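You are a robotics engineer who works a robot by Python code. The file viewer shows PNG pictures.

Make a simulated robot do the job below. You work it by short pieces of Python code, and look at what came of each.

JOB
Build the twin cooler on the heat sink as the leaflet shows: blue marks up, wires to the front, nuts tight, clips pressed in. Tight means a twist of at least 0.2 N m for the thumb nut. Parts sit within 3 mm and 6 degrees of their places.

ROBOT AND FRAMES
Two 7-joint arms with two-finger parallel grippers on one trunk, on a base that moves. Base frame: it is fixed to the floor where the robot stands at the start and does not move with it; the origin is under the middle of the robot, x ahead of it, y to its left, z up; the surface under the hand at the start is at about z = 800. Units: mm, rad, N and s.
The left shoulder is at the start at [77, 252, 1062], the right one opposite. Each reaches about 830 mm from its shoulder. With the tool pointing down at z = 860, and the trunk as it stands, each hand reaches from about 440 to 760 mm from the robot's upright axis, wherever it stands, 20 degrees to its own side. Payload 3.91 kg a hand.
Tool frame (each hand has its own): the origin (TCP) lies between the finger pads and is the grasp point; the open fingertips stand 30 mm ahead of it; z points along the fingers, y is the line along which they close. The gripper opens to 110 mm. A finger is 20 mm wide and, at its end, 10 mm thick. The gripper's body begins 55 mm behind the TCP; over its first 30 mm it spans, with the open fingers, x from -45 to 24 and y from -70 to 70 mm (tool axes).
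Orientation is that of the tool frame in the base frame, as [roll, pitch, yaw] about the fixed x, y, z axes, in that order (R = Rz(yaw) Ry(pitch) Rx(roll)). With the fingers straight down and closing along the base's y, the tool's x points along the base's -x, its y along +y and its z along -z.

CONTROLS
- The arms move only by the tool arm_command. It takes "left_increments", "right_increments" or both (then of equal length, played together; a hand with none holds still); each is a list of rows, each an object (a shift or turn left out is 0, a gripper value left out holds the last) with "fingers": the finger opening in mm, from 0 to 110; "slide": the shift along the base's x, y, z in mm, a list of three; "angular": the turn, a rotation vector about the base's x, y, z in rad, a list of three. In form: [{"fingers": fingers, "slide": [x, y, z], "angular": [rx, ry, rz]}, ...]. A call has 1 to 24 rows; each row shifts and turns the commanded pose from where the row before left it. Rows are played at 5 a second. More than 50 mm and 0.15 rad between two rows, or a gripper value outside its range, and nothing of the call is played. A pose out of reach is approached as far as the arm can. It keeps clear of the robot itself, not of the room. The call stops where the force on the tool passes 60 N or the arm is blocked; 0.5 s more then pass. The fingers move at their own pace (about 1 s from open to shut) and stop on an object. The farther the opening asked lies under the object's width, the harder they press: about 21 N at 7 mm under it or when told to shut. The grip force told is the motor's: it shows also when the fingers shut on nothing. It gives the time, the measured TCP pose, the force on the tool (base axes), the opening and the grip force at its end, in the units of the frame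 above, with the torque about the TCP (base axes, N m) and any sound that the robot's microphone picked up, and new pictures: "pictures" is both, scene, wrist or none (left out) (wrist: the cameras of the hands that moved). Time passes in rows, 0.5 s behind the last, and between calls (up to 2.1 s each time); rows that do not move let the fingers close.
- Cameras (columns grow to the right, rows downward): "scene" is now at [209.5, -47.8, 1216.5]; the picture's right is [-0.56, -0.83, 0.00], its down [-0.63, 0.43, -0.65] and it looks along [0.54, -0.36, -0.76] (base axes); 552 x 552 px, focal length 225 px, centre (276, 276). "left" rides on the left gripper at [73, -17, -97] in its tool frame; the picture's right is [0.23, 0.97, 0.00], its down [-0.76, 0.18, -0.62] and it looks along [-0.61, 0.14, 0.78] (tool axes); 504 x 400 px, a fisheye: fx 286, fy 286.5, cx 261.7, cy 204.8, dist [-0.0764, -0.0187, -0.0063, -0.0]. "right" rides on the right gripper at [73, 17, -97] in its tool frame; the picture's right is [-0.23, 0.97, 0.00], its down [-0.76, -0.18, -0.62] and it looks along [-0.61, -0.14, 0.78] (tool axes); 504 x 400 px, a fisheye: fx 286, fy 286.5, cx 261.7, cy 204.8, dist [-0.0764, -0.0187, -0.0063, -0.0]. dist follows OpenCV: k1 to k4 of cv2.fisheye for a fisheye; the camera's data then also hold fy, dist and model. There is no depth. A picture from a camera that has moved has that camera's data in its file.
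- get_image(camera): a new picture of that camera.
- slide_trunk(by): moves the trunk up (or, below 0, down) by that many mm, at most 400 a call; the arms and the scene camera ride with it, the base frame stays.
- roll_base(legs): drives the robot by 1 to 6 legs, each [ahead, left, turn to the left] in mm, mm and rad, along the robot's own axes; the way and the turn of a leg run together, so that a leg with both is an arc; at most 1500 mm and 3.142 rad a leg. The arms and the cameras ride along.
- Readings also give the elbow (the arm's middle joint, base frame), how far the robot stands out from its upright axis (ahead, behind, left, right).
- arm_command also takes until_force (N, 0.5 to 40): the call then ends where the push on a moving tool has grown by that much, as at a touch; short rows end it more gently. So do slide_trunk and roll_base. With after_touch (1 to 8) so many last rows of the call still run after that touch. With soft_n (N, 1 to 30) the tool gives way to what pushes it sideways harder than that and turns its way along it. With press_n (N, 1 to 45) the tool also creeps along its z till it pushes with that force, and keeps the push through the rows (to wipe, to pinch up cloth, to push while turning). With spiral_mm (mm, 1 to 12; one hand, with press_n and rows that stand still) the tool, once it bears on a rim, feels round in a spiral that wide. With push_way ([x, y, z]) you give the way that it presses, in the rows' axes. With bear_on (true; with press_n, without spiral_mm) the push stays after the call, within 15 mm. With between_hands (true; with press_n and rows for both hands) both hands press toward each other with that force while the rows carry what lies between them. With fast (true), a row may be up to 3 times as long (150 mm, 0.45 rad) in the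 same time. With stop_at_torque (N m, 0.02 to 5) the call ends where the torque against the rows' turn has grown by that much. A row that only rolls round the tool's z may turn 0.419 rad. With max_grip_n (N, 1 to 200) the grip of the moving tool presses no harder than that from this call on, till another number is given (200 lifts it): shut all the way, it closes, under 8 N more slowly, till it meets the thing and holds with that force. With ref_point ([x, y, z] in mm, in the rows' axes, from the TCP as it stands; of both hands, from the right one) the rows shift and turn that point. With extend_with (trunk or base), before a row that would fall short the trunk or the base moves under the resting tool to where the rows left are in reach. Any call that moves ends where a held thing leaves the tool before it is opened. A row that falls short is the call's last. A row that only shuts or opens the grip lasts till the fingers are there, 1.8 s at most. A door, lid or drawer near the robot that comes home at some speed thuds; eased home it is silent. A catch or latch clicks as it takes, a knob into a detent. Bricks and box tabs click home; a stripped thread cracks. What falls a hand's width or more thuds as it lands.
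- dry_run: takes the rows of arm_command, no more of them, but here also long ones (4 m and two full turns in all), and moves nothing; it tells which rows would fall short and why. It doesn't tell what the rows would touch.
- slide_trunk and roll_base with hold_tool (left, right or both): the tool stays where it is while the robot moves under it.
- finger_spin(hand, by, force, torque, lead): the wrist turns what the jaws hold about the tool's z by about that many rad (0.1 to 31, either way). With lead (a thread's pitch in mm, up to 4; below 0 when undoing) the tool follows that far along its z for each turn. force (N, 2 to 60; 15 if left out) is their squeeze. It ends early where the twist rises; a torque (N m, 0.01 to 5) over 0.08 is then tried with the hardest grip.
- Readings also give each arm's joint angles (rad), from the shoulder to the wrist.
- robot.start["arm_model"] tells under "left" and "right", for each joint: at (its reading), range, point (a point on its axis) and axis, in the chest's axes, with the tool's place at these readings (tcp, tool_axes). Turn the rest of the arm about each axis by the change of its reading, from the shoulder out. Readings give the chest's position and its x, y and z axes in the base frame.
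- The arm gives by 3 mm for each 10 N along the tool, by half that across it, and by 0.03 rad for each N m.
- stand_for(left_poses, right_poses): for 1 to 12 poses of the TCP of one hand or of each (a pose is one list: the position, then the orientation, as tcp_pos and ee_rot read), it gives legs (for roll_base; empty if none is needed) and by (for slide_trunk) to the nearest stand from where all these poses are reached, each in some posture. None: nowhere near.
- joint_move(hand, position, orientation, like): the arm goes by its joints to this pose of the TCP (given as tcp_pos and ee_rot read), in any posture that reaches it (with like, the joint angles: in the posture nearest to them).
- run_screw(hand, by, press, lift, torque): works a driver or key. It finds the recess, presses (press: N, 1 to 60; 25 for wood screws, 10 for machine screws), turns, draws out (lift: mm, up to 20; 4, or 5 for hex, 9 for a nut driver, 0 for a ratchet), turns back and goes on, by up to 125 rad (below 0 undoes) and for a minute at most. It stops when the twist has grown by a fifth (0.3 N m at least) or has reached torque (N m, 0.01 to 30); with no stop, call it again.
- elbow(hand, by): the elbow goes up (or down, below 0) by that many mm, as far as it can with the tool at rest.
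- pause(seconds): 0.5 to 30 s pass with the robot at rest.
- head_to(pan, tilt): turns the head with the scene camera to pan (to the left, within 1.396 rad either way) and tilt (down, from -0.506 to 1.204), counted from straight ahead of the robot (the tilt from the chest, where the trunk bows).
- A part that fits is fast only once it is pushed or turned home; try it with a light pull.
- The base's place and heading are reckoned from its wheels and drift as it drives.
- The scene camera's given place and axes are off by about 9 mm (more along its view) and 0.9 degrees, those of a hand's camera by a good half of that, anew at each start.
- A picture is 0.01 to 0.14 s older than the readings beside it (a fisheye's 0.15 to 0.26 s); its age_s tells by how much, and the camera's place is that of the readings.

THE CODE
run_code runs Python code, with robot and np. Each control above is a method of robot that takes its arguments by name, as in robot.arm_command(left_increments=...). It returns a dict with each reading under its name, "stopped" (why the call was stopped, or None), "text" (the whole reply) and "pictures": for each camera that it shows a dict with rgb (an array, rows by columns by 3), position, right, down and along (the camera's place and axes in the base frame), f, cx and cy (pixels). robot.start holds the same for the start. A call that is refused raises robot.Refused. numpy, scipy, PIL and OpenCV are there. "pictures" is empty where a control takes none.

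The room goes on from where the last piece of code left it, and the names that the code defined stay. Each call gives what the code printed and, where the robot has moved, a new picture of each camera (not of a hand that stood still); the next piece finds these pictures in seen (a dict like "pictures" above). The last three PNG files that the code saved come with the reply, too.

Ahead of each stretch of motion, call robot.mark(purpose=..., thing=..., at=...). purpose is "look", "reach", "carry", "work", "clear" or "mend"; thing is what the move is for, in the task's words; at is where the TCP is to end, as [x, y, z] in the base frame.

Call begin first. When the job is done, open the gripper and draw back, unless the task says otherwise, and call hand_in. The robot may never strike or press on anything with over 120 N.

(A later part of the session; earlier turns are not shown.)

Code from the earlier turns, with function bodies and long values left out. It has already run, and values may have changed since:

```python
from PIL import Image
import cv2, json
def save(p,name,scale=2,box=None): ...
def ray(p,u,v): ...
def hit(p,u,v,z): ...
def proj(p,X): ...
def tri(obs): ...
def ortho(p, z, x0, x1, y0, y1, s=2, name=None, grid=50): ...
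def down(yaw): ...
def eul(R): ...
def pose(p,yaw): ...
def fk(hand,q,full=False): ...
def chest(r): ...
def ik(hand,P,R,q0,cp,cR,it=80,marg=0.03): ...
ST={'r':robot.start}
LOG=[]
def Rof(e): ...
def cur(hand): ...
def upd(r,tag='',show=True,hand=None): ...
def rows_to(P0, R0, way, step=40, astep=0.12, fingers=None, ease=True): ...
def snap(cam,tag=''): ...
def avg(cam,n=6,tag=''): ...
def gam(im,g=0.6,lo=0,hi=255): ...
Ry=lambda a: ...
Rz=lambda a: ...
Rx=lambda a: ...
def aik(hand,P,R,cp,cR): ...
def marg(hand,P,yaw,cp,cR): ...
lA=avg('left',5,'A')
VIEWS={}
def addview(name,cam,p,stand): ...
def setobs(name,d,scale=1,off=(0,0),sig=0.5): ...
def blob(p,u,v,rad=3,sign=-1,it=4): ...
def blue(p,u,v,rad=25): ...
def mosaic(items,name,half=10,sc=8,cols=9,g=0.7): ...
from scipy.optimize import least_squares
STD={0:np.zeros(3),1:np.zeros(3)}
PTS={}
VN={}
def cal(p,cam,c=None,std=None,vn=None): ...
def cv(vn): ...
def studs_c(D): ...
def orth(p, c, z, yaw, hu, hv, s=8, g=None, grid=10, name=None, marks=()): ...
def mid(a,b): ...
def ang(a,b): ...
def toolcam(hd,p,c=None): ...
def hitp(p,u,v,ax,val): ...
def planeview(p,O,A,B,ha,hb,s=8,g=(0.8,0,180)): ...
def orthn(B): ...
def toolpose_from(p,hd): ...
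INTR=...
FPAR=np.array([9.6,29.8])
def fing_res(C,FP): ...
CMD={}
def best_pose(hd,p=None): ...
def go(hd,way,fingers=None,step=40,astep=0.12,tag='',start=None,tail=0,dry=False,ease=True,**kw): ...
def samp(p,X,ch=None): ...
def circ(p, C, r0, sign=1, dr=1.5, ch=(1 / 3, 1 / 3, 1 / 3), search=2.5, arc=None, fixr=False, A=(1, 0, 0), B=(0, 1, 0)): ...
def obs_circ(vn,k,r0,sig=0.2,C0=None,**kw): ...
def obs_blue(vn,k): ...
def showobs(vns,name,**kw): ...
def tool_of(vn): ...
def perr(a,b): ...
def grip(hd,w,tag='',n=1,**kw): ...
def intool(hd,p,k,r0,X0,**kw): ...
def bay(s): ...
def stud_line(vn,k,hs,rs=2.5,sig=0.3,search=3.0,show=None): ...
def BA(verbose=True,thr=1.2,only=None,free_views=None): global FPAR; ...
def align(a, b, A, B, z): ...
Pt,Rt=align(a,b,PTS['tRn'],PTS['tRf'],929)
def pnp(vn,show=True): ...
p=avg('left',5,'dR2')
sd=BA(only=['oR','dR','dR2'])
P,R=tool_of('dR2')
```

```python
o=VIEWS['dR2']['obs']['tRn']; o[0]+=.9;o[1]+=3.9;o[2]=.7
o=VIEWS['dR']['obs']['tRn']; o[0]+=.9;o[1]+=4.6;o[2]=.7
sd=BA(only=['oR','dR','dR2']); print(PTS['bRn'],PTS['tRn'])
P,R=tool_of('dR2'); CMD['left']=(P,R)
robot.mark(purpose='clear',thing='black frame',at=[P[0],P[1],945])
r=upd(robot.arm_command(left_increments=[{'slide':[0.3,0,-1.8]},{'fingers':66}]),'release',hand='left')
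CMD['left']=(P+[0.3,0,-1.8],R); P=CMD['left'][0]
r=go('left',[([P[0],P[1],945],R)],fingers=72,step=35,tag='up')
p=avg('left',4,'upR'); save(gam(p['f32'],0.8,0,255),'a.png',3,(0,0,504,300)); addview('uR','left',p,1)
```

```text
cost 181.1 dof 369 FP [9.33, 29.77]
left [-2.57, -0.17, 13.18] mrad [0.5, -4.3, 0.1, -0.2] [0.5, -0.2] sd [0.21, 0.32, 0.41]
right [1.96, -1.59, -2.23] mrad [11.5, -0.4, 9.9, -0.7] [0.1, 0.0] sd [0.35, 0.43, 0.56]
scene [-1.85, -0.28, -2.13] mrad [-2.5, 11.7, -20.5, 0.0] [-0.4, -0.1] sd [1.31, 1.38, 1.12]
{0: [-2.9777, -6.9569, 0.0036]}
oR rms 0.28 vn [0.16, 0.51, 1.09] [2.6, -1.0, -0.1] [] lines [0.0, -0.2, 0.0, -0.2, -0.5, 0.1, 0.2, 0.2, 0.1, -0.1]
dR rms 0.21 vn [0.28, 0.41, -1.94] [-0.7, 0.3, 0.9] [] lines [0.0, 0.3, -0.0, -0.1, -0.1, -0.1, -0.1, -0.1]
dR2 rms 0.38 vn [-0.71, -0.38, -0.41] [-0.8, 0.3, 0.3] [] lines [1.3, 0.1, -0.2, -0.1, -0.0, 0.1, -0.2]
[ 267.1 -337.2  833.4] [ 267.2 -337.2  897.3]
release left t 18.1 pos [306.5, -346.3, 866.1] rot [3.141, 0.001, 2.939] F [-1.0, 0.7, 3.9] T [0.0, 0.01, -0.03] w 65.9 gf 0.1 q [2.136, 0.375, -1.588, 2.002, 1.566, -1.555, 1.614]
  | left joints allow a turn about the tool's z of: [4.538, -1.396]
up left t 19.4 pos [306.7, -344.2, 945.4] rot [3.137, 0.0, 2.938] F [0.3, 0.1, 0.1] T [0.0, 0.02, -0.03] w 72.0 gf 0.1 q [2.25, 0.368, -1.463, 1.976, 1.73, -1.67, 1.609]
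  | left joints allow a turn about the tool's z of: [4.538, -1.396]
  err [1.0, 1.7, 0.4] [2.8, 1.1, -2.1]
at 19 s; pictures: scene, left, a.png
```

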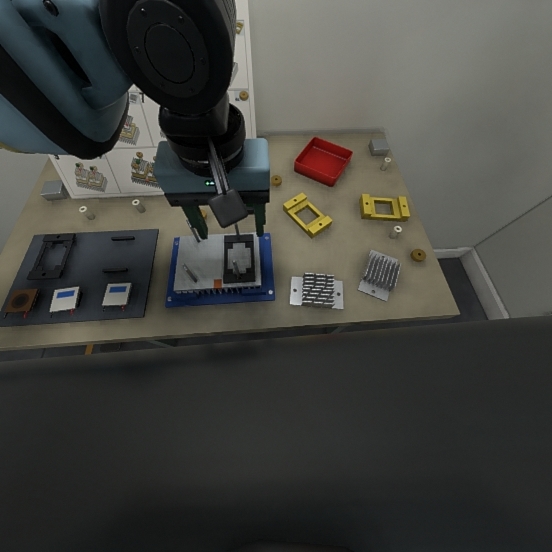

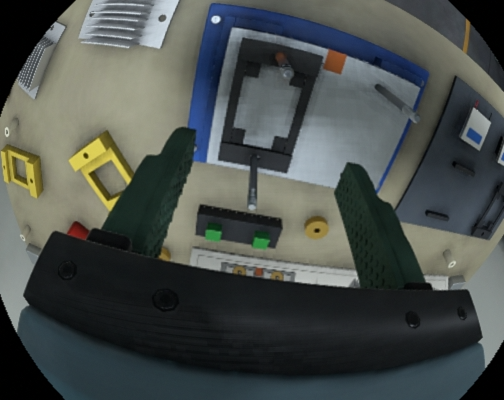

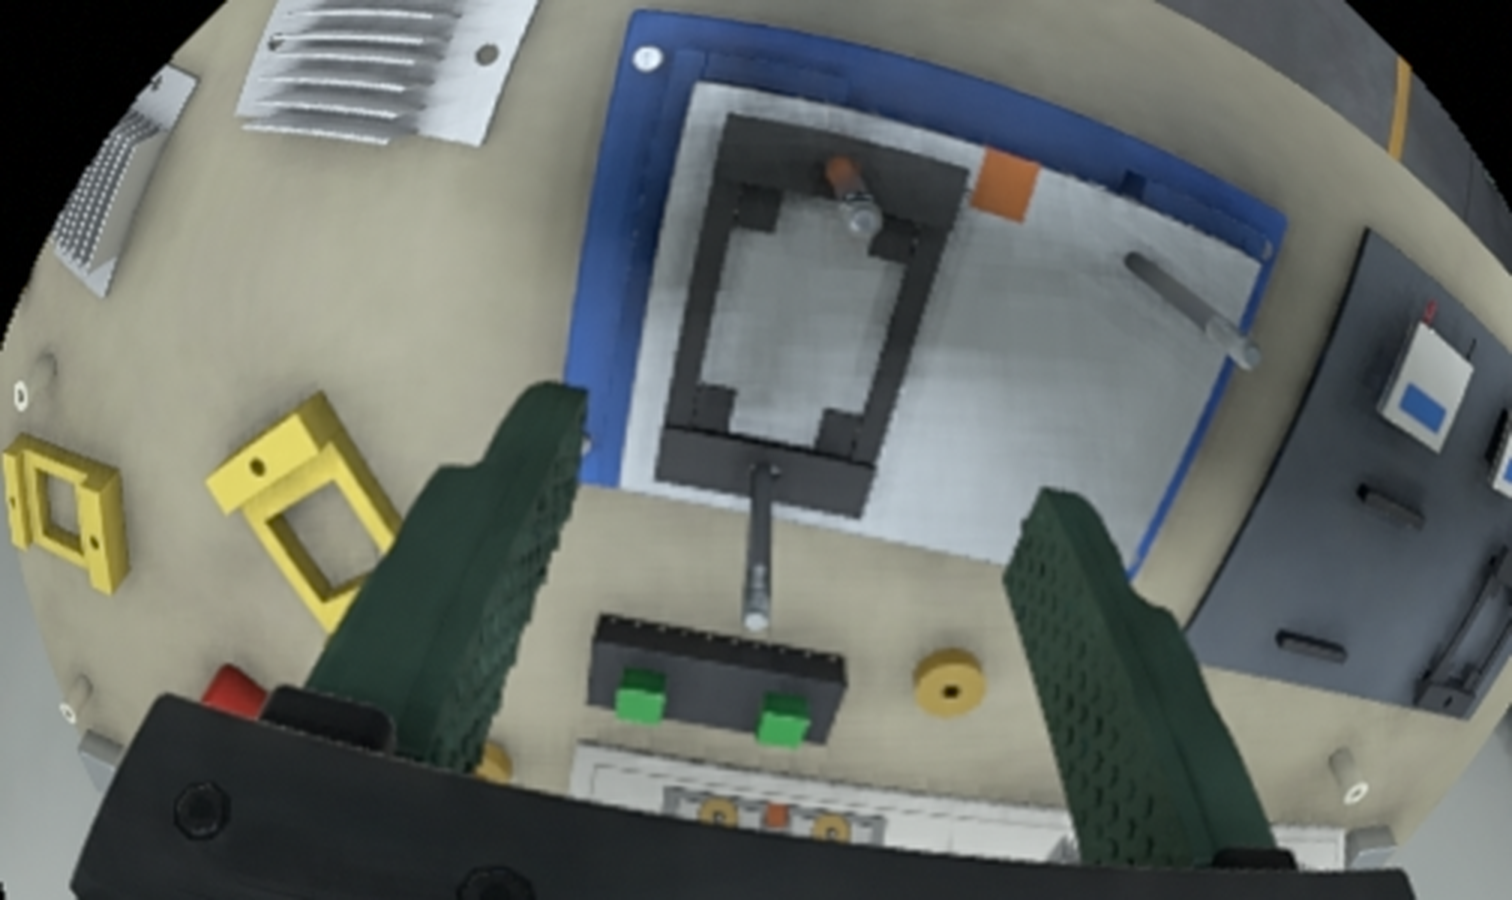

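```python
vn='uR'
obs_circ(vn,'Y1n',3.5);obs_circ(vn,'H1l',3.5); obs_circ(vn,'Y2l',3.5,sig=.3); obs_circ(vn,'N1',2.9,sig=.3); obs_blue(vn,'M1'); obs_circ(vn,'wRn',3.5,sign=-1,sig=.2); obs_circ(vn,'V2',7.3,sign=-1,sig=.3); obs_circ(vn,'V3',7.3,sign=-1,sig=.3)
pnp(vn)
stud_line(vn,'Rf',[15,25,35,45,55],2.8); stud_line(vn,'Ln',[6,15,25,35,45],2.8); obs_circ(vn,'tRf',2,sign=-1,sig=.4,dr=.6,search=1)
setobs(vn,dict(cRn=(696,82),cLn=(1261,263),cRf=(621,487),tRn=(862,222),tLn=(1248,356)),3,sig=.6)
sd=BA(only=['uR']); print('true-cmd',perr(tool_of('uR'),CMD['left']))
c=mid('F2n','F2f'); y=ang('F2n','F2f'); print(c,y)
CMD['left']=tool_of('uR'); P,R=CMD['left']
robot.mark(purpose='reach',thing='black frame',at=[c[0],c[1],840.8])
go('left',[([P[0]+40,P[1]+160,945],R),([c[0]-5,c[1]-20,895],down(y)),([c[0],c[1],872],down(y))],step=45,tag='toF2')
p=avg('left',4,'hF2'); addview('hF2','left',p,1); vn='hF2'
for k in ['F2n','F2f']: obs_circ(vn,k,3.5)
obs_circ(vn,'V2',7.3,sign=-1,sig=.3); save(gam(p['f32'],0.8,0,255),'a.png',3,(0,0,504,300))
pnp(vn); print('true-cmd',perr(tool_of(vn),CMD['left']))
```

```text
uR Y1n d [1.23, -1.87, 0.0] r 3.48 e 0.04
uR H1l d [0.26, -1.25, 0.0] r 3.54 e 0.05
uR Y2l d [1.07, -1.75, 0.0] r 3.42 e 0.22
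uR N1 d [2.81, 0.19, 0.0] r 2.97 e 0.18
uR M1 d [1.42, 3.1] yaw -0.2134 size [11.1 28. ]
uR wRn d [0.33, -0.8, 0.0] r 3.55 e 0.07
uR V2 d [4.14, 4.51, 0.0] r 8.13 e 0.27
uR V3 d [0.85, -1.96, 0.0] r 7.86 e 0.35
pnp uR [-0.35, 1.12, -2.33] [-3.1, -0.1, -0.2] res [('Y1n', [-0.0, 0.1]), ('H1l', [0.1, -0.0]), ('Y2l', [-0.2, 0.2]), ('N1', [0.1, -0.1]), ('M1', [-0.1, -0.1]), ('wRn', [0.0, -0.0]), ('V2', [-0.3, 0.2]), ('V3', [-0.2, 0.0])]
uR Rf [(0.52, 5.32), (0.25, 5.06), (0.34, 5.5), (0.16, 5.48), (0.25, 5.98)]
uR Ln [(0.01, 5.65), (0.01, 5.56), (0.12, 5.88), (-0.02, 5.63), (0.02, 5.9)]
uR tRf d [0.28, -0.26, 0.0] r 2.14 e 0.13
cost 209.1 dof 407 FP [9.32, 29.77]
left [-2.44, -0.12, 13.19] mrad [0.8, -5.0, -0.3, -0.1] [0.5, -0.1] sd [0.2, 0.31, 0.41]
right [1.97, -1.58, -2.27] mrad [11.4, -0.5, 10.0, -0.8] [0.1, 0.0] sd [0.35, 0.43, 0.55]
scene [-1.75, -0.62, -2.34] mrad [-2.9, 11.8, -20.6, 0.0] [-0.4, -0.1] sd [1.29, 1.37, 1.12]
{0: [-2.9136, -7.051, 0.0037]}
uR rms 0.25 vn [-0.16, 1.1, -1.8] [-2.4, 0.6, -0.2] [] lines [0.4, 0.0, 0.2, -0.1, 0.1, -0.1, -0.1, 0.1, -0.1, -0.0]
true-cmd ([0.4, 0.85, 0.04], [1.4, 1.6, -2.4])
[418.1  -2.4 816.4] -0.20192176184708566
toF2 left t 21.8 pos [421.2, -3.1, 870.0] rot [3.141, 0.0, 2.946] F [0.2, -0.5, -0.2] T [0.02, 0.0, 0.01] w 72.0 gf 0.1 q [2.08, 1.29, -1.511, 1.958, 1.56, -1.585, 0.663]
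  | left joints allow a turn about the tool's z of: [3.665, -2.269]
  err [3.11, -0.7, -2.0] [0.6, -0.1, 6.3]
hF2 F2n d [0.26, 1.55, 0.0] r 3.61 e 0.04
hF2 F2f d [-0.62, 1.62, 0.0] r 3.41 e 0.05
hF2 V2 d [-0.99, 1.98, 0.0] r 7.52 e 0.08
pnp hF2 [-0.44, -1.62, 1.23] [-0.3, -0.2, 0.4] res [('F2n', [-0.1, -0.1]), ('F2f', [0.0, 0.2]), ('V2', [0.1, -0.1])]
true-cmd ([1.61, -2.16, -0.87], [-0.1, 2.7, 5.4])
at 22 s; pictures: scene, left, a.png
```

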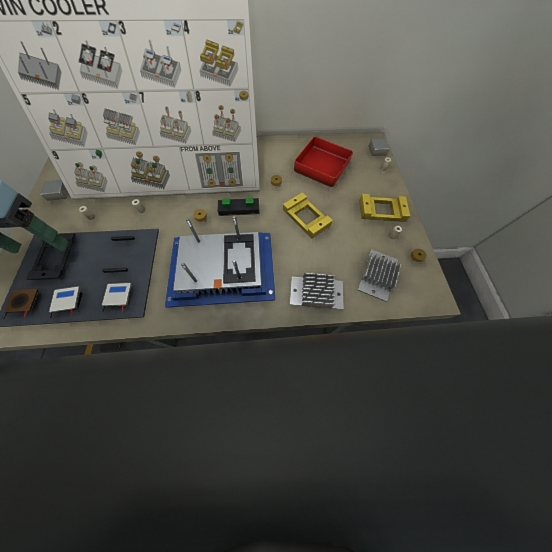

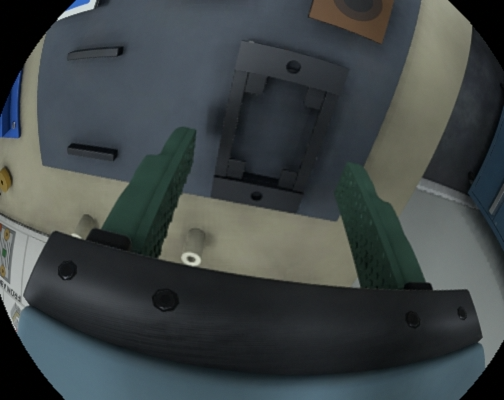

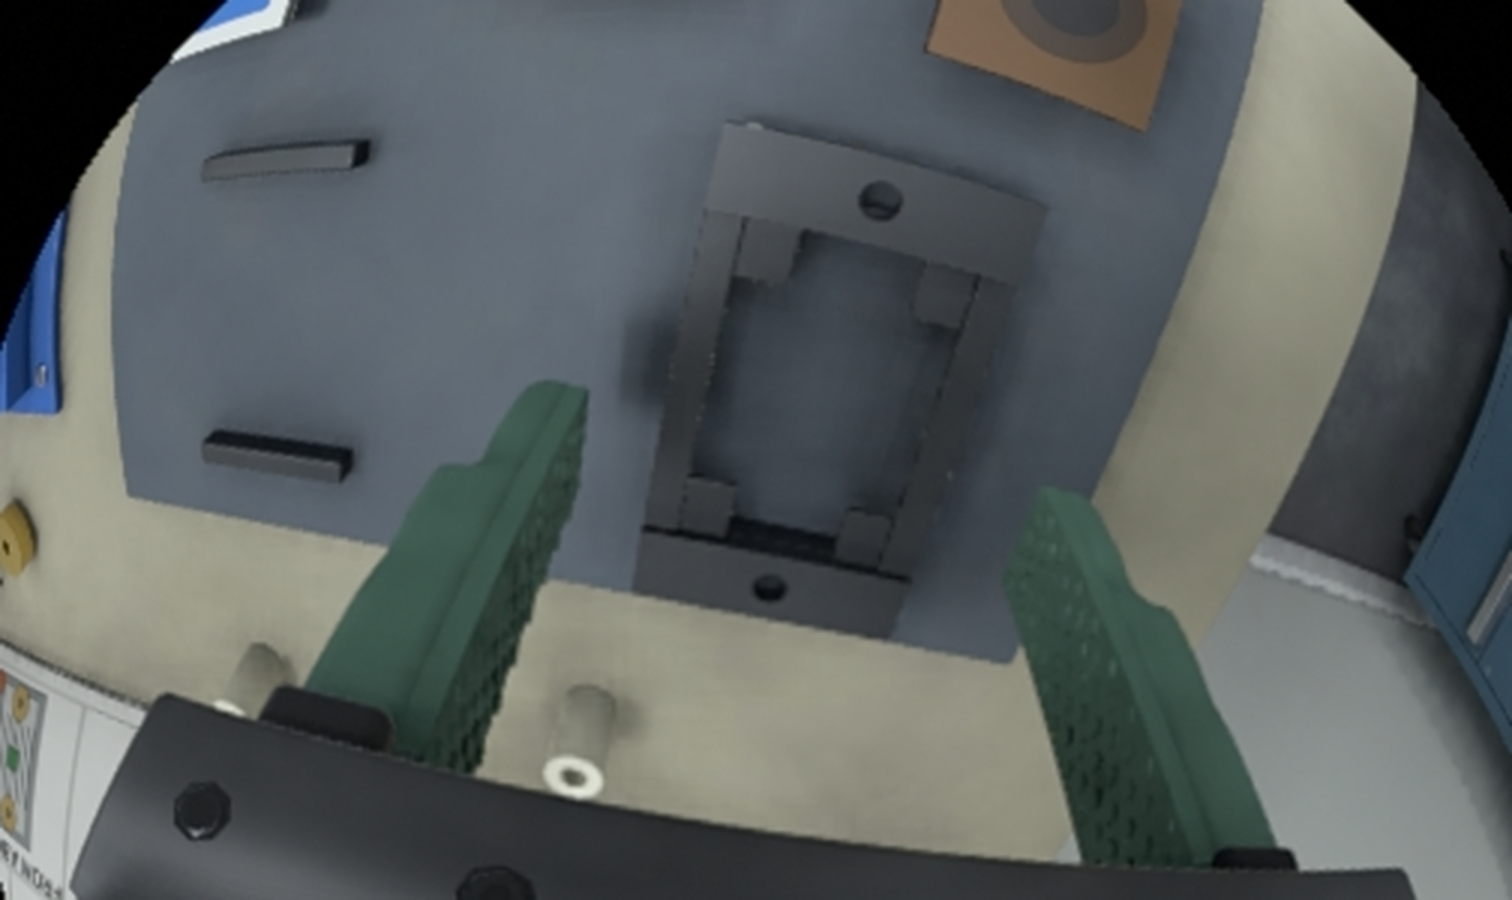

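```python
CMD['left']=tool_of('hF2')
go('left',[([c[0],c[1],840.8],down(y))],step=16,ease=False,tag='downF2')
grip('left',44,'gripF2')
p=avg('left',5,'gF2'); save(gam(p['f32'],0.7,0,200),'a.png',3,(0,0,504,300))
def holes_in_tool(hd,p,z0,r0=3.5,x0=0,L=82.0,**kw):
    z=z0
    for it in range(2):
        tc=toolcam(hd,p); a,ra,ea=circ(tc,[41+x0,0,z],r0,**kw); b,rb,eb=circ(tc,[-41+x0,0,z],r0,**kw)
        o=tc['position']; s=L/np.linalg.norm(a-b); a=o+(a-o)*s; b=o+(b-o)*s; z=a[2]
    print('holes in tool',a.round(2).tolist(),b.round(2).tolist(),'r',round(ra,2),round(rb,2),'e',round(ea,2),round(eb,2)); return a,b
a,b=holes_in_tool('left',p,24.5)
```

```text
downF2 left t 22.6 pos [418.8, 0.7, 838.9] rot [3.139, -0.002, 2.938] F [-0.6, 0.5, 0.1] T [-0.01, -0.01, -0.02] w 72.0 gf 0.1 q [2.021, 1.293, -1.532, 1.96, 1.513, -1.52, 0.653]
  | left joints allow a turn about the tool's z of: [3.665, -2.269]
  err [0.71, 3.1, -1.9] [2.9, 1.4, -1.7]
gripF2 left t 23.2 pos [418.8, 0.7, 839.0] rot [3.139, -0.002, 2.938] F [0.1, 0.4, 0.5] T [-0.02, -0.03, 0.02] w 55.0 gf 21.1 q [2.021, 1.293, -1.532, 1.96, 1.513, -1.518, 0.653]
  | left joints allow a turn about the tool's z of: [3.665, -2.269]
holes in tool [41.03, 0.39, 23.16] [-40.97, 0.29, 23.16] r 3.6 3.46 e 0.04 0.17
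at 23 s; pictures: scene, left, a.png
```

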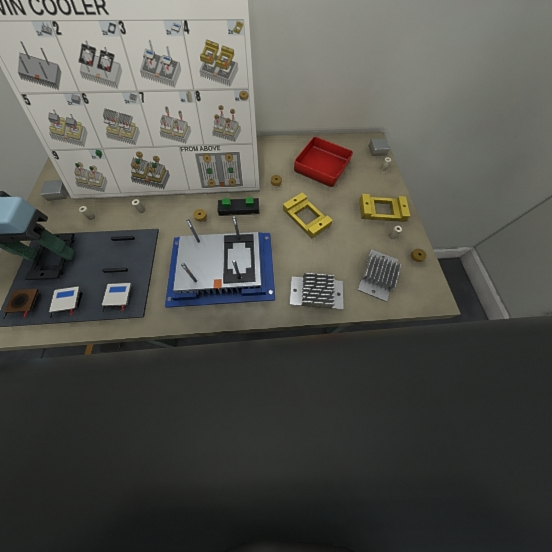

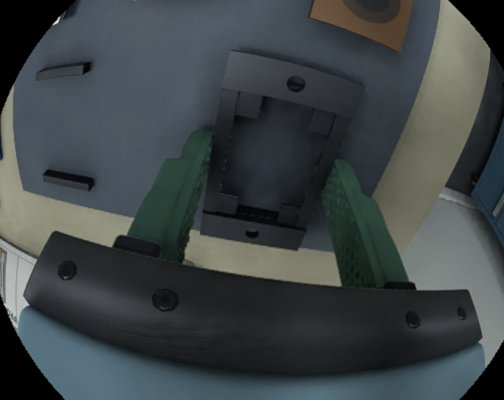

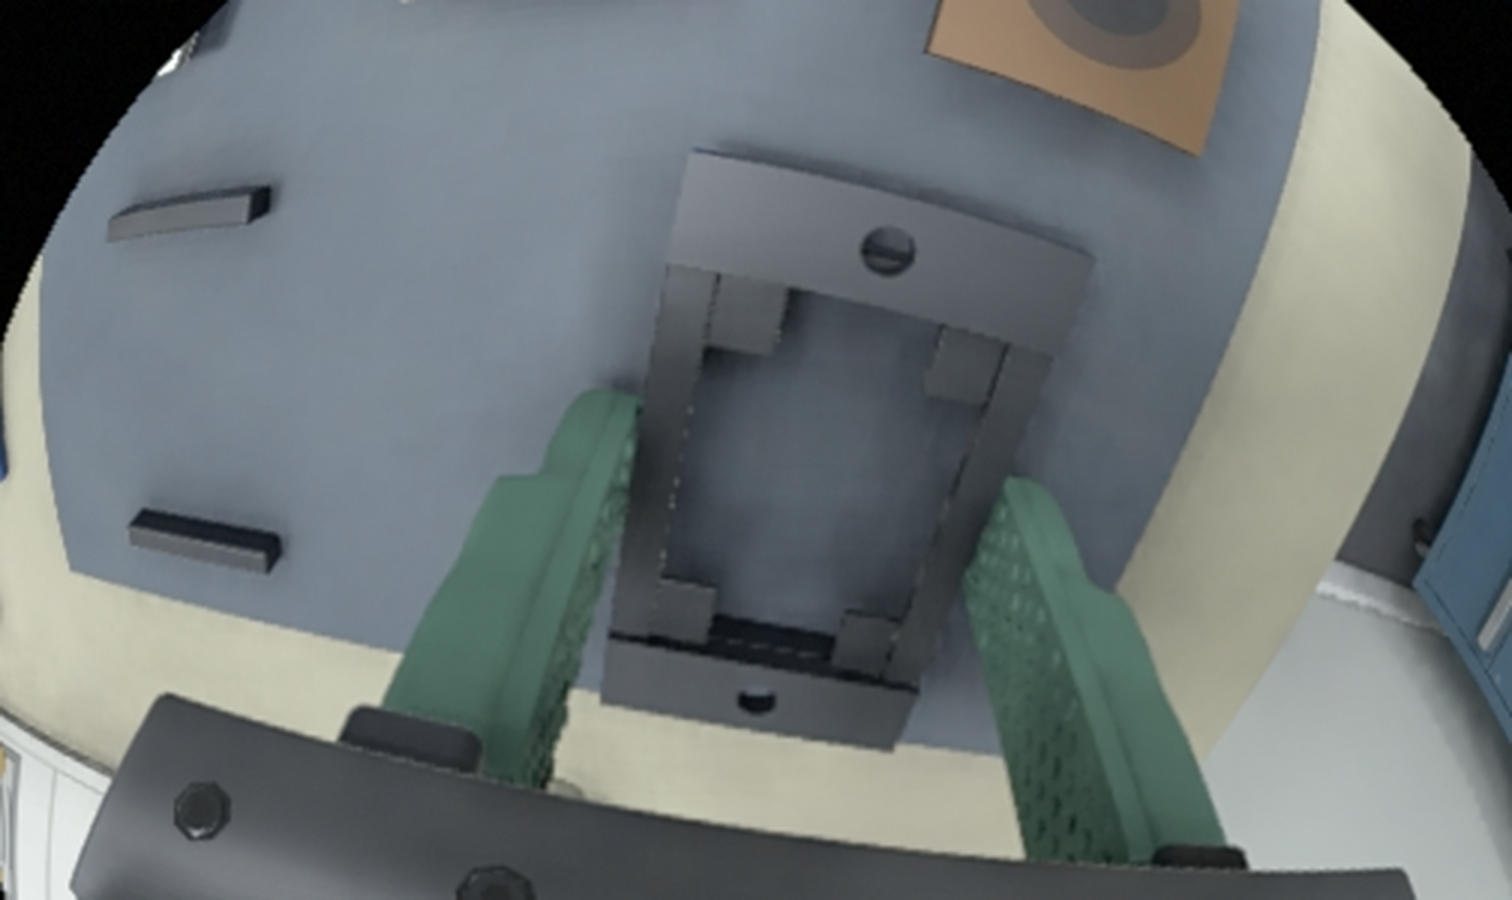

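```python
def go2(hd,way,last,slow=8,fingers=None,step=40,astep=0.13,tag='',dry=False,**kw):
    # quick path through way, then a slower straight piece to last
    P,R=CMD.get(hd) or cur(hd)
    rows=rows_to(P,R,way,step,astep,fingers)+rows_to(np.array(way[-1][0],float),way[-1][1],[last],slow,astep,None,False)
    if dry: print(len(rows),robot.dry_run(**{hd+'_increments':rows})['text']); return
    r=upd(robot.arm_command(**{hd+'_increments':rows},**kw),tag,hand=hd)
    CMD[hd]=None if r.get('stopped') else (np.array(last[0],float),last[1])
    print('  err',perr(cur(hd),(np.array(last[0]),last[1]))); return r
P,R=CMD['left']; CMD['left']=(P+[-0.8,1.3,-0.5],R)
Pt,Rt=align(a,b,PTS['tLn'],PTS['tLf'],932)
robot.mark(purpose='carry',thing='black frame',at=[Pt[0],Pt[1],866])
go2('left',[(P+[0,0,40],R),([P[0]-25,P[1]-80,935],Rt),([Pt[0]+15,Pt[1]+50,952],Rt),([Pt[0],Pt[1],948],Rt)],(Pt,Rt),step=45,tag='overL')
p=avg('left',5,'oL'); save(gam(p['f32'],0.8,0,255),'a.png',3,(0,0,504,300)); vn='oL'; addview(vn,'left',p,1)
obs_circ(vn,'Y1n',3.5);obs_circ(vn,'H1l',3.5); obs_blue(vn,'M1'); obs_blue(vn,'M2'); obs_circ(vn,'wRn',3.5,sign=-1,sig=.2); obs_circ(vn,'V2',7.3,sign=-1,sig=.3); obs_circ(vn,'Y1f',3.5,sig=.3)
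pnp(vn); stud_line(vn,'Lf',[6,15,25,35,45],2.8); stud_line(vn,'Rn',[15,25,35,45],2.8)
pnp(vn); print('true-cmd',perr(tool_of(vn),CMD['left']))
P,R=tool_of(vn)
for k in ['tLn','tLf']: print(k,(R.T@(PTS[k]-P)).round(2).tolist())
showobs([vn],'b.png',half=14,sc=8,cols=7,g=1)
```

```text
overL left t 25.9 pos [321.6, -270.8, 934.5] rot [3.139, 0.003, 2.938] F [-0.8, -0.1, 0.0] T [0.01, -0.02, 0.02] w 55.0 gf 20.8 q [2.227, 0.609, -1.473, 2.119, 1.714, -1.662, 1.506]
  | left joints allow a turn about the tool's z of: [4.538, -1.745]
  err ([-0.78, 0.59, 2.5], [1.9, -3.5, -3.5])
oL Y1n d [-0.42, 0.91, 0.0] r 3.41 e 0.17
oL H1l d [-0.29, 0.74, 0.0] r 3.57 e 0.09
oL M1 d [-0.39, 0.91] yaw -0.22 size [11. 28.]
oL M2 d [-0.21, 1.43] yaw -0.1018 size [11.  27.4]
oL wRn d [-0.59, 0.34, 0.0] r 3.13 e 0.1
oL V2 d [0.43, 2.01, 0.0] r 8.02 e 0.3
oL Y1f d [-0.29, 0.61, 0.0] r 3.05 e 0.13
pnp oL [0.5, -0.28, -0.29] [-1.5, 0.1, -0.4] res [('Y1n', [-0.1, 0.0]), ('H1l', [-0.1, -0.0]), ('M1', [0.1, 0.0]), ('M2', [0.0, -0.1]), ('wRn', [0.2, 0.1]), ('V2', [-0.3, -0.0]), ('Y1f', [-0.0, -0.1])]
oL Lf [(0.23, 5.89), (0.11, 5.78), (0.02, 5.27), (0.28, 5.31), (0.08, 5.21)]
oL Rn [(0.26, 5.34), (-0.98, 5.68), (0.29, 5.96), (-1.85, 5.53)]
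pnp oL [0.31, -0.14, -0.28] [-1.8, -0.4, -0.4] res [('Y1n', [-0.0, 0.0]), ('H1l', [-0.2, 0.0]), ('M1', [-0.0, 0.1]), ('M2', [-0.0, -0.1]), ('wRn', [0.1, 0.2]), ('V2', [-0.4, -0.0]), ('Y1f', [0.0, -0.1])]
true-cmd ([-1.73, 0.84, 1.58], [0.2, -2.3, -4.8])
tLn [39.2, -0.3, 35.99]
tLf [-42.71, -0.01, 36.16]
at 26 s; pictures: scene, left, a.png, b.png
```

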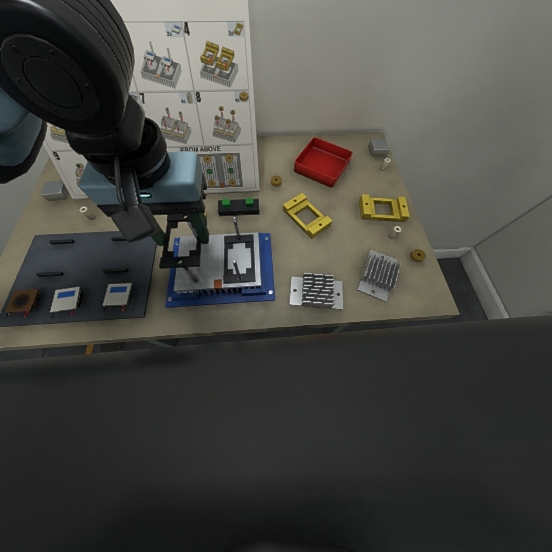

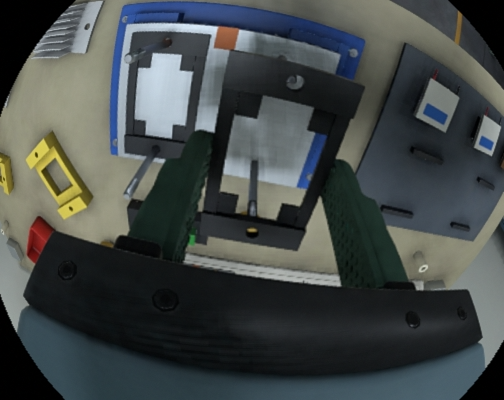

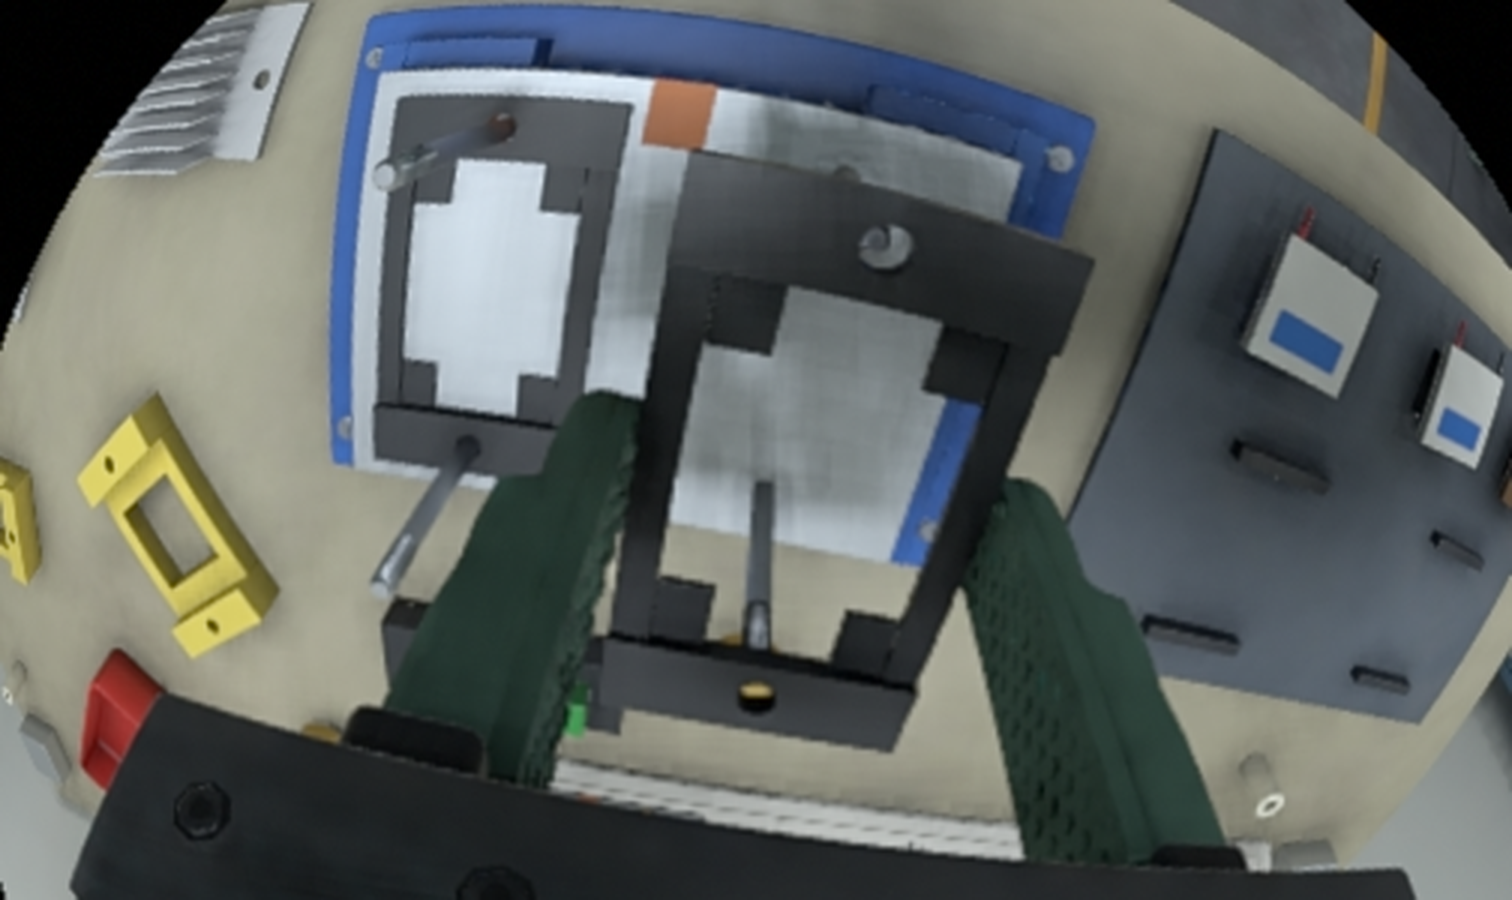

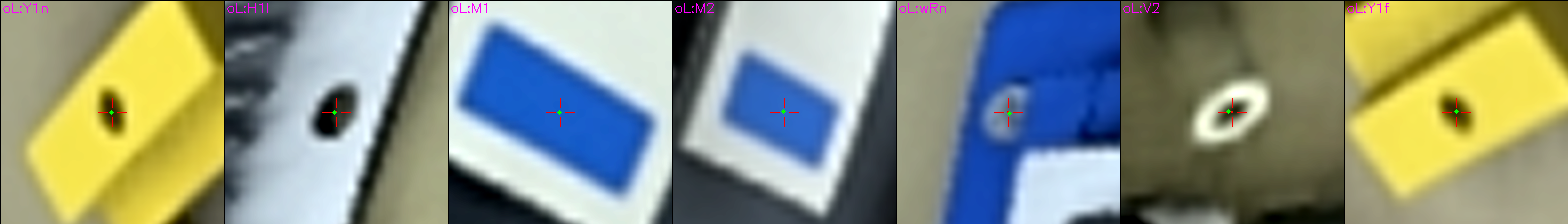

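```python
for k in [('Rn',25),('Rn',45)]: VIEWS['oL']['lines'].pop(k,None)
setobs('oL',dict(cRn=(381,72),cLn=(1021,160),cRf=(354,466),cLf=(891,560),tRn=(386,176),tRf=(380,588)),3,sig=.6); VIEWS['oL']['obs']['wRn'][2]=.5
obs_circ('oL','wLn',3.5,sign=-1,sig=.3,search=4); stud_line('oL','Rf',[15,25,35,45],2.8)
sd=BA(only=['oL']); P,R=tool_of('oL')
for k in ['tLn','tLf']: print(k,(R.T@(PTS[k]-P)).round(2).tolist())
a,b=holes_in_tool('left',VIEWS['gF2']['p'],23.2)
CMD['left']=(P,R); Pt,Rt=align(a,b,PTS['tLn'],PTS['tLf'],930); print(perr((Pt,Rt),CMD['left']))
robot.mark(purpose='carry',thing='black frame',at=[Pt[0],Pt[1],866])
r=go('left',[(Pt,Rt),([Pt[0],Pt[1],866],Rt)],step=5,ease=False,tag='lowerF2',until_force=7)
p=avg('left',5,'dL'); save(gam(p['f32'],0.8,0,255),'a.png',3,(0,0,504,300))
```

```text
oL wLn d [1.87, 0.4, 0.0] r 3.44 e 0.08
oL Rf [(0.0, 5.52), (0.3, 5.43), (0.22, 5.54), (0.24, 5.49)]
cost 231.7 dof 452 FP [9.31, 29.78]
left [-2.37, -0.03, 13.21] mrad [1.2, -5.3, -0.4, 0.0] [0.5, -0.1] sd [0.19, 0.3, 0.41]
right [2.0, -1.54, -2.27] mrad [11.7, -0.9, 9.9, -0.9] [0.0, 0.0] sd [0.35, 0.42, 0.55]
scene [-1.89, -0.56, -2.51] mrad [-3.2, 12.0, -20.6, 0.0] [-0.4, -0.1] sd [1.28, 1.35, 1.11]
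{0: [-2.8078, -6.5584, 0.0037]}
oL rms 0.28 vn [0.74, -0.1, -0.21] [-1.2, 0.8, -0.2] [] lines [0.1, -0.0, -0.2, 0.2, -0.1, 0.1, 0.1, -0.2, 0.2, 0.1, 0.1]
tLn [39.49, -0.29, 36.22]
tLf [-42.5, -0.05, 36.28]
Traceback (most recent call last):
  File "code32", line 7, in <module>
    a,b=holes_in_tool('left',VIEWS['gF2']['p'],23.2)
                             ~~~~~^^^^^^^
KeyError: 'gF2'
at 26 s; pictures: none, as the robot has not moved
```

```python
def last(tag): return [L_['p'] for L_ in LOG if L_['tag']==tag][-1]
a,b=holes_in_tool('left',last('gF2'),23.2)
CMD['left']=(P,R); Pt,Rt=align(a,b,PTS['tLn'],PTS['tLf'],930); print(perr((Pt,Rt),CMD['left']))
robot.mark(purpose='carry',thing='black frame',at=[Pt[0],Pt[1],866])
r=go('left',[(Pt,Rt),([Pt[0],Pt[1],866],Rt)],step=5,ease=False,tag='lowerF2',until_force=7)
p=avg('left',5,'dL'); save(gam(p['f32'],0.8,0,255),'a.png',3,(0,0,504,300))
```

```text
holes in tool [41.0, 0.43, 23.23] [-41.0, 0.31, 23.23] r 3.6 3.45 e 0.04 0.16
([1.4, -0.8, -3.58], [-0.8, 1.0, 4.4])
lowerF2 left t 29.1 pos [323.4, -271.9, 865.6] rot [3.141, 0.0, 2.946] F [0.3, 0.0, 4.0] T [-0.07, 0.06, 0.03] w 55.0 gf 20.8 q [2.1, 0.613, -1.555, 2.129, 1.545, -1.581, 1.513]
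  | left joints allow a turn about the tool's z of: [4.363, -1.396]
  err [1.04, -0.65, -0.4] [0.6, -0.1, 4.6]
at 29 s; pictures: scene, left, a.png
```

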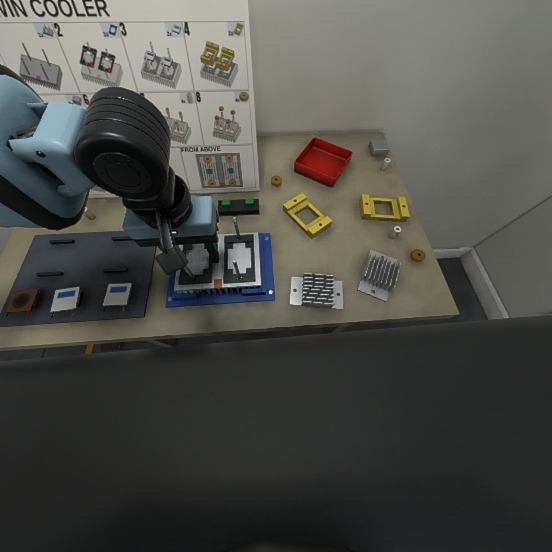

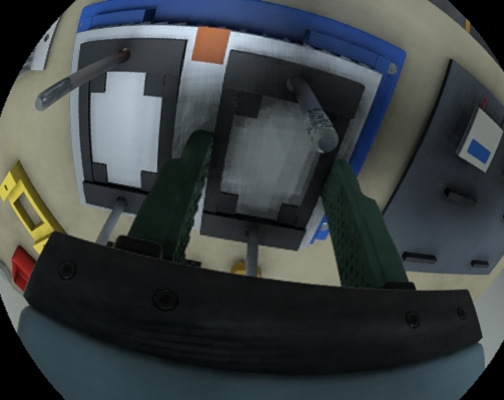

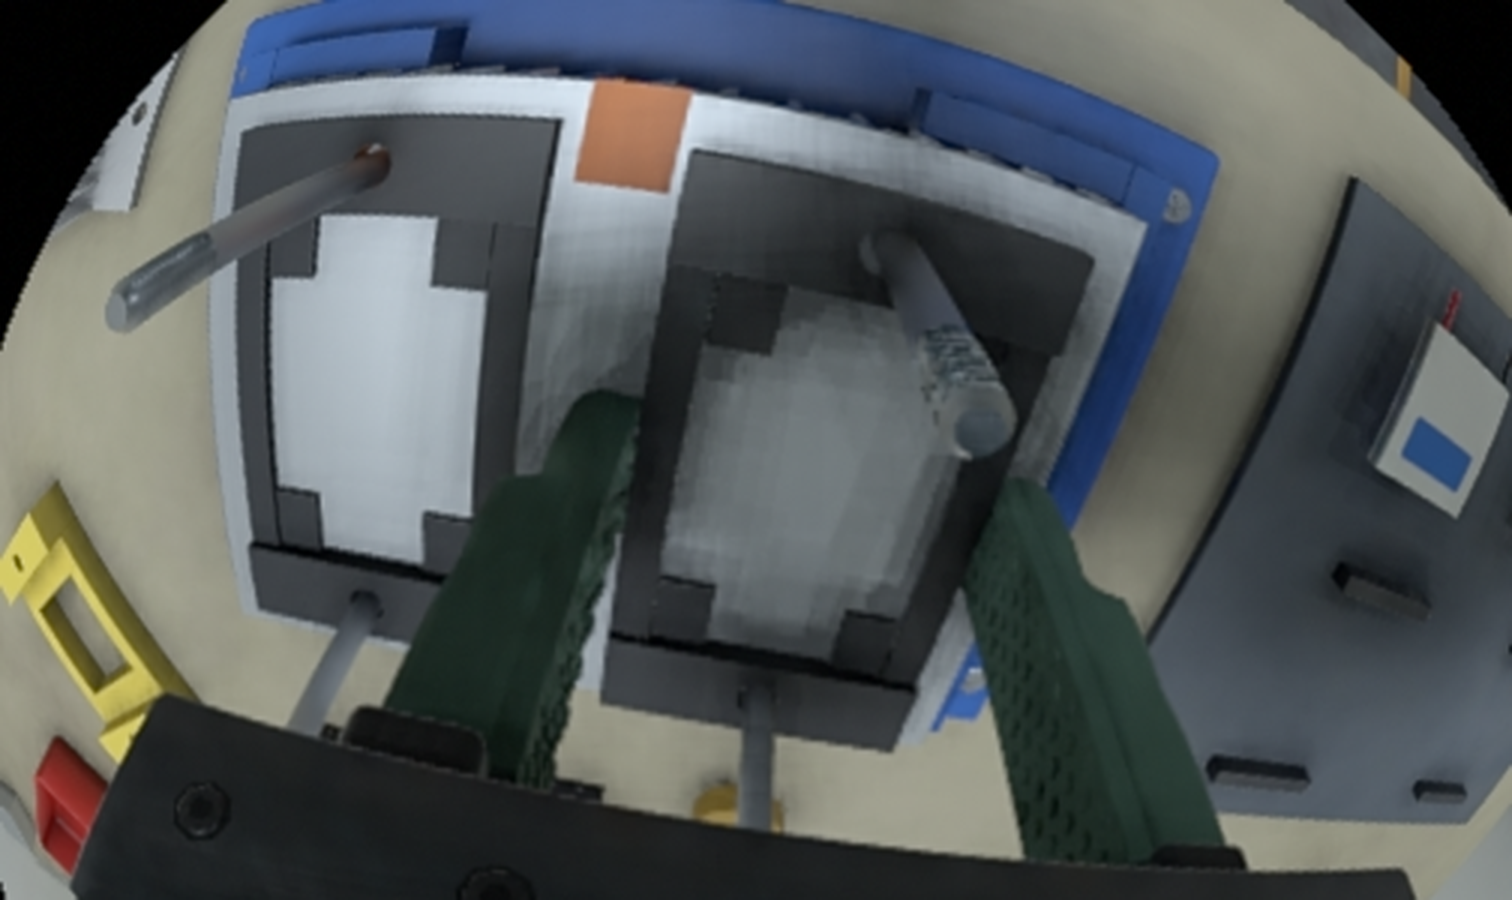

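```python
vn='dL'; addview(vn,'left',p,1)
obs_circ(vn,'Y1n',3.5,sig=.3);obs_circ(vn,'H1l',3.5,sig=.3); obs_blue(vn,'M1'); obs_circ(vn,'wLn',3.5,sign=-1,sig=.3)
setobs(vn,dict(cRn=(231,98),cLn=(1148,223),cRf=(246,611),tRn=(119,313),tLn=(982,431)),3,sig=.6)
pnp(vn); stud_line(vn,'Rn',[15,25,35,45],2.8); stud_line(vn,'Rf',[12,22],2.8); stud_line(vn,'Lf',[14,22],2.8); pnp(vn)
P,R=tool_of(vn); print('true-cmd',perr((P,R),CMD['left']))
for k in ['bLn','bLf']: print(k,(R.T@(PTS[k]-P)).round(2).tolist())
P,R=CMD['left']
robot.mark(purpose='clear',thing='black frame',at=[P[0],P[1],945])
grip('left',64,'release')
r=go('left',[([P[0],P[1],945],R)],step=35,tag='up')
p=avg('left',4,'uL'); save(gam(p['f32'],0.8,0,255),'a.png',3,(0,0,504,300)); addview('uL','left',p,1)
tc=toolcam('left',INTR['left'])
its=[]
for tag,pp,w in [('lA',lA,110.4),('hF2',last('hF2'),72),('uL',p,ST['r']['left_gripper_width']),('oR',last('oR'),54.9)]:
    for sy,sx in [(-1,1),(1,1),(1,-1)]:
        uv=proj(tc,[sx*FPAR[0],sy*w/2,FPAR[1]]); its.append((f'{tag} {w} {sy} {sx}',pp,*uv)); print(its[-1][0],uv.round(2).tolist())
mosaic(its,'b.png',half=10,sc=12,cols=6,g=1)
```

```text
dL Y1n d [1.18, -2.96, 0.0] r 3.39 e 0.13
dL H1l d [-0.59, -1.46, 0.0] r 3.4 e 0.11
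dL M1 d [0.43, 2.28] yaw -0.2233 size [11.2 28.3]
dL wLn d [-0.37, 1.43, 0.0] r 3.47 e 0.11
pnp dL [0.09, -0.84, -1.62] [1.0, -0.6, -0.3] res [('Y1n', [0.1, -0.0]), ('H1l', [0.2, -0.0]), ('M1', [0.1, -0.1]), ('wLn', [-0.0, 0.6]), ('cRn', [-0.2, 0.1]), ('cLn', [0.1, -0.4]), ('cRf', [-0.8, -0.0]), ('tRn', [0.1, 0.1]), ('tLn', [-0.2, -0.2])]
dL Rn [(-2.24, 5.78), (0.09, 5.93), (0.12, 5.96), (0.16, 5.62)]
dL Rf [(0.27, 5.71), (0.28, 5.56)]
dL Lf [(1.28, 6.2), (0.23, 5.6)]
pnp dL [0.18, -0.66, -1.68] [0.8, -0.2, 0.2] res [('Y1n', [-0.0, -0.1]), ('H1l', [0.1, -0.0]), ('M1', [0.0, 0.0]), ('wLn', [-0.2, 0.6]), ('cRn', [-0.4, 0.0]), ('cLn', [-0.2, -0.4]), ('cRf', [-1.1, -0.1]), ('tRn', [-0.4, 0.0]), ('tLn', [-0.9, -0.4])]
true-cmd ([0.44, -0.78, -0.13], [0.2, -3.3, 4.4])
bLn [41.65, 1.28, 32.34]
bLf [-40.39, 0.8, 32.6]
release left t 29.7 pos [323.4, -272.2, 865.6] rot [3.141, 0.0, 2.946] F [0.1, -0.9, 3.9] T [0.02, 0.02, 0.0] w 64.1 gf 0.4 q [2.1, 0.613, -1.555, 2.129, 1.545, -1.581, 1.513]
  | left joints allow a turn about the tool's z of: [4.363, -1.396]
up left t 31.0 pos [324.6, -272.7, 942.8] rot [3.141, 0.0, 2.946] F [1.0, 0.1, 0.4] T [0.0, -0.02, 0.02] w 63.9 gf 0.1 q [2.227, 0.6, -1.45, 2.1, 1.724, -1.679, 1.508]
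  | left joints allow a turn about the tool's z of: [4.538, -1.571]
  err [2.24, -1.45, -2.2] [0.6, -0.1, 4.6]
lA 110.4 -1 1 [156.97, 123.58]
lA 110.4 1 1 [378.83, 170.5]
lA 110.4 1 -1 [364.6, 198.82]
hF2 72 -1 1 [196.28, 129.43]
hF2 72 1 1 [346.36, 161.49]
hF2 72 1 -1 [333.09, 191.81]
uL 63.9 -1 1 [204.94, 130.87]
uL 63.9 1 1 [338.93, 159.54]
uL 63.9 1 -1 [325.95, 190.27]
oR 54.9 -1 1 [214.65, 132.54]
oR 54.9 1 1 [330.44, 157.36]
oR 54.9 1 -1 [317.84, 188.53]
at 31 s; pictures: scene, left, a.png, b.png
```

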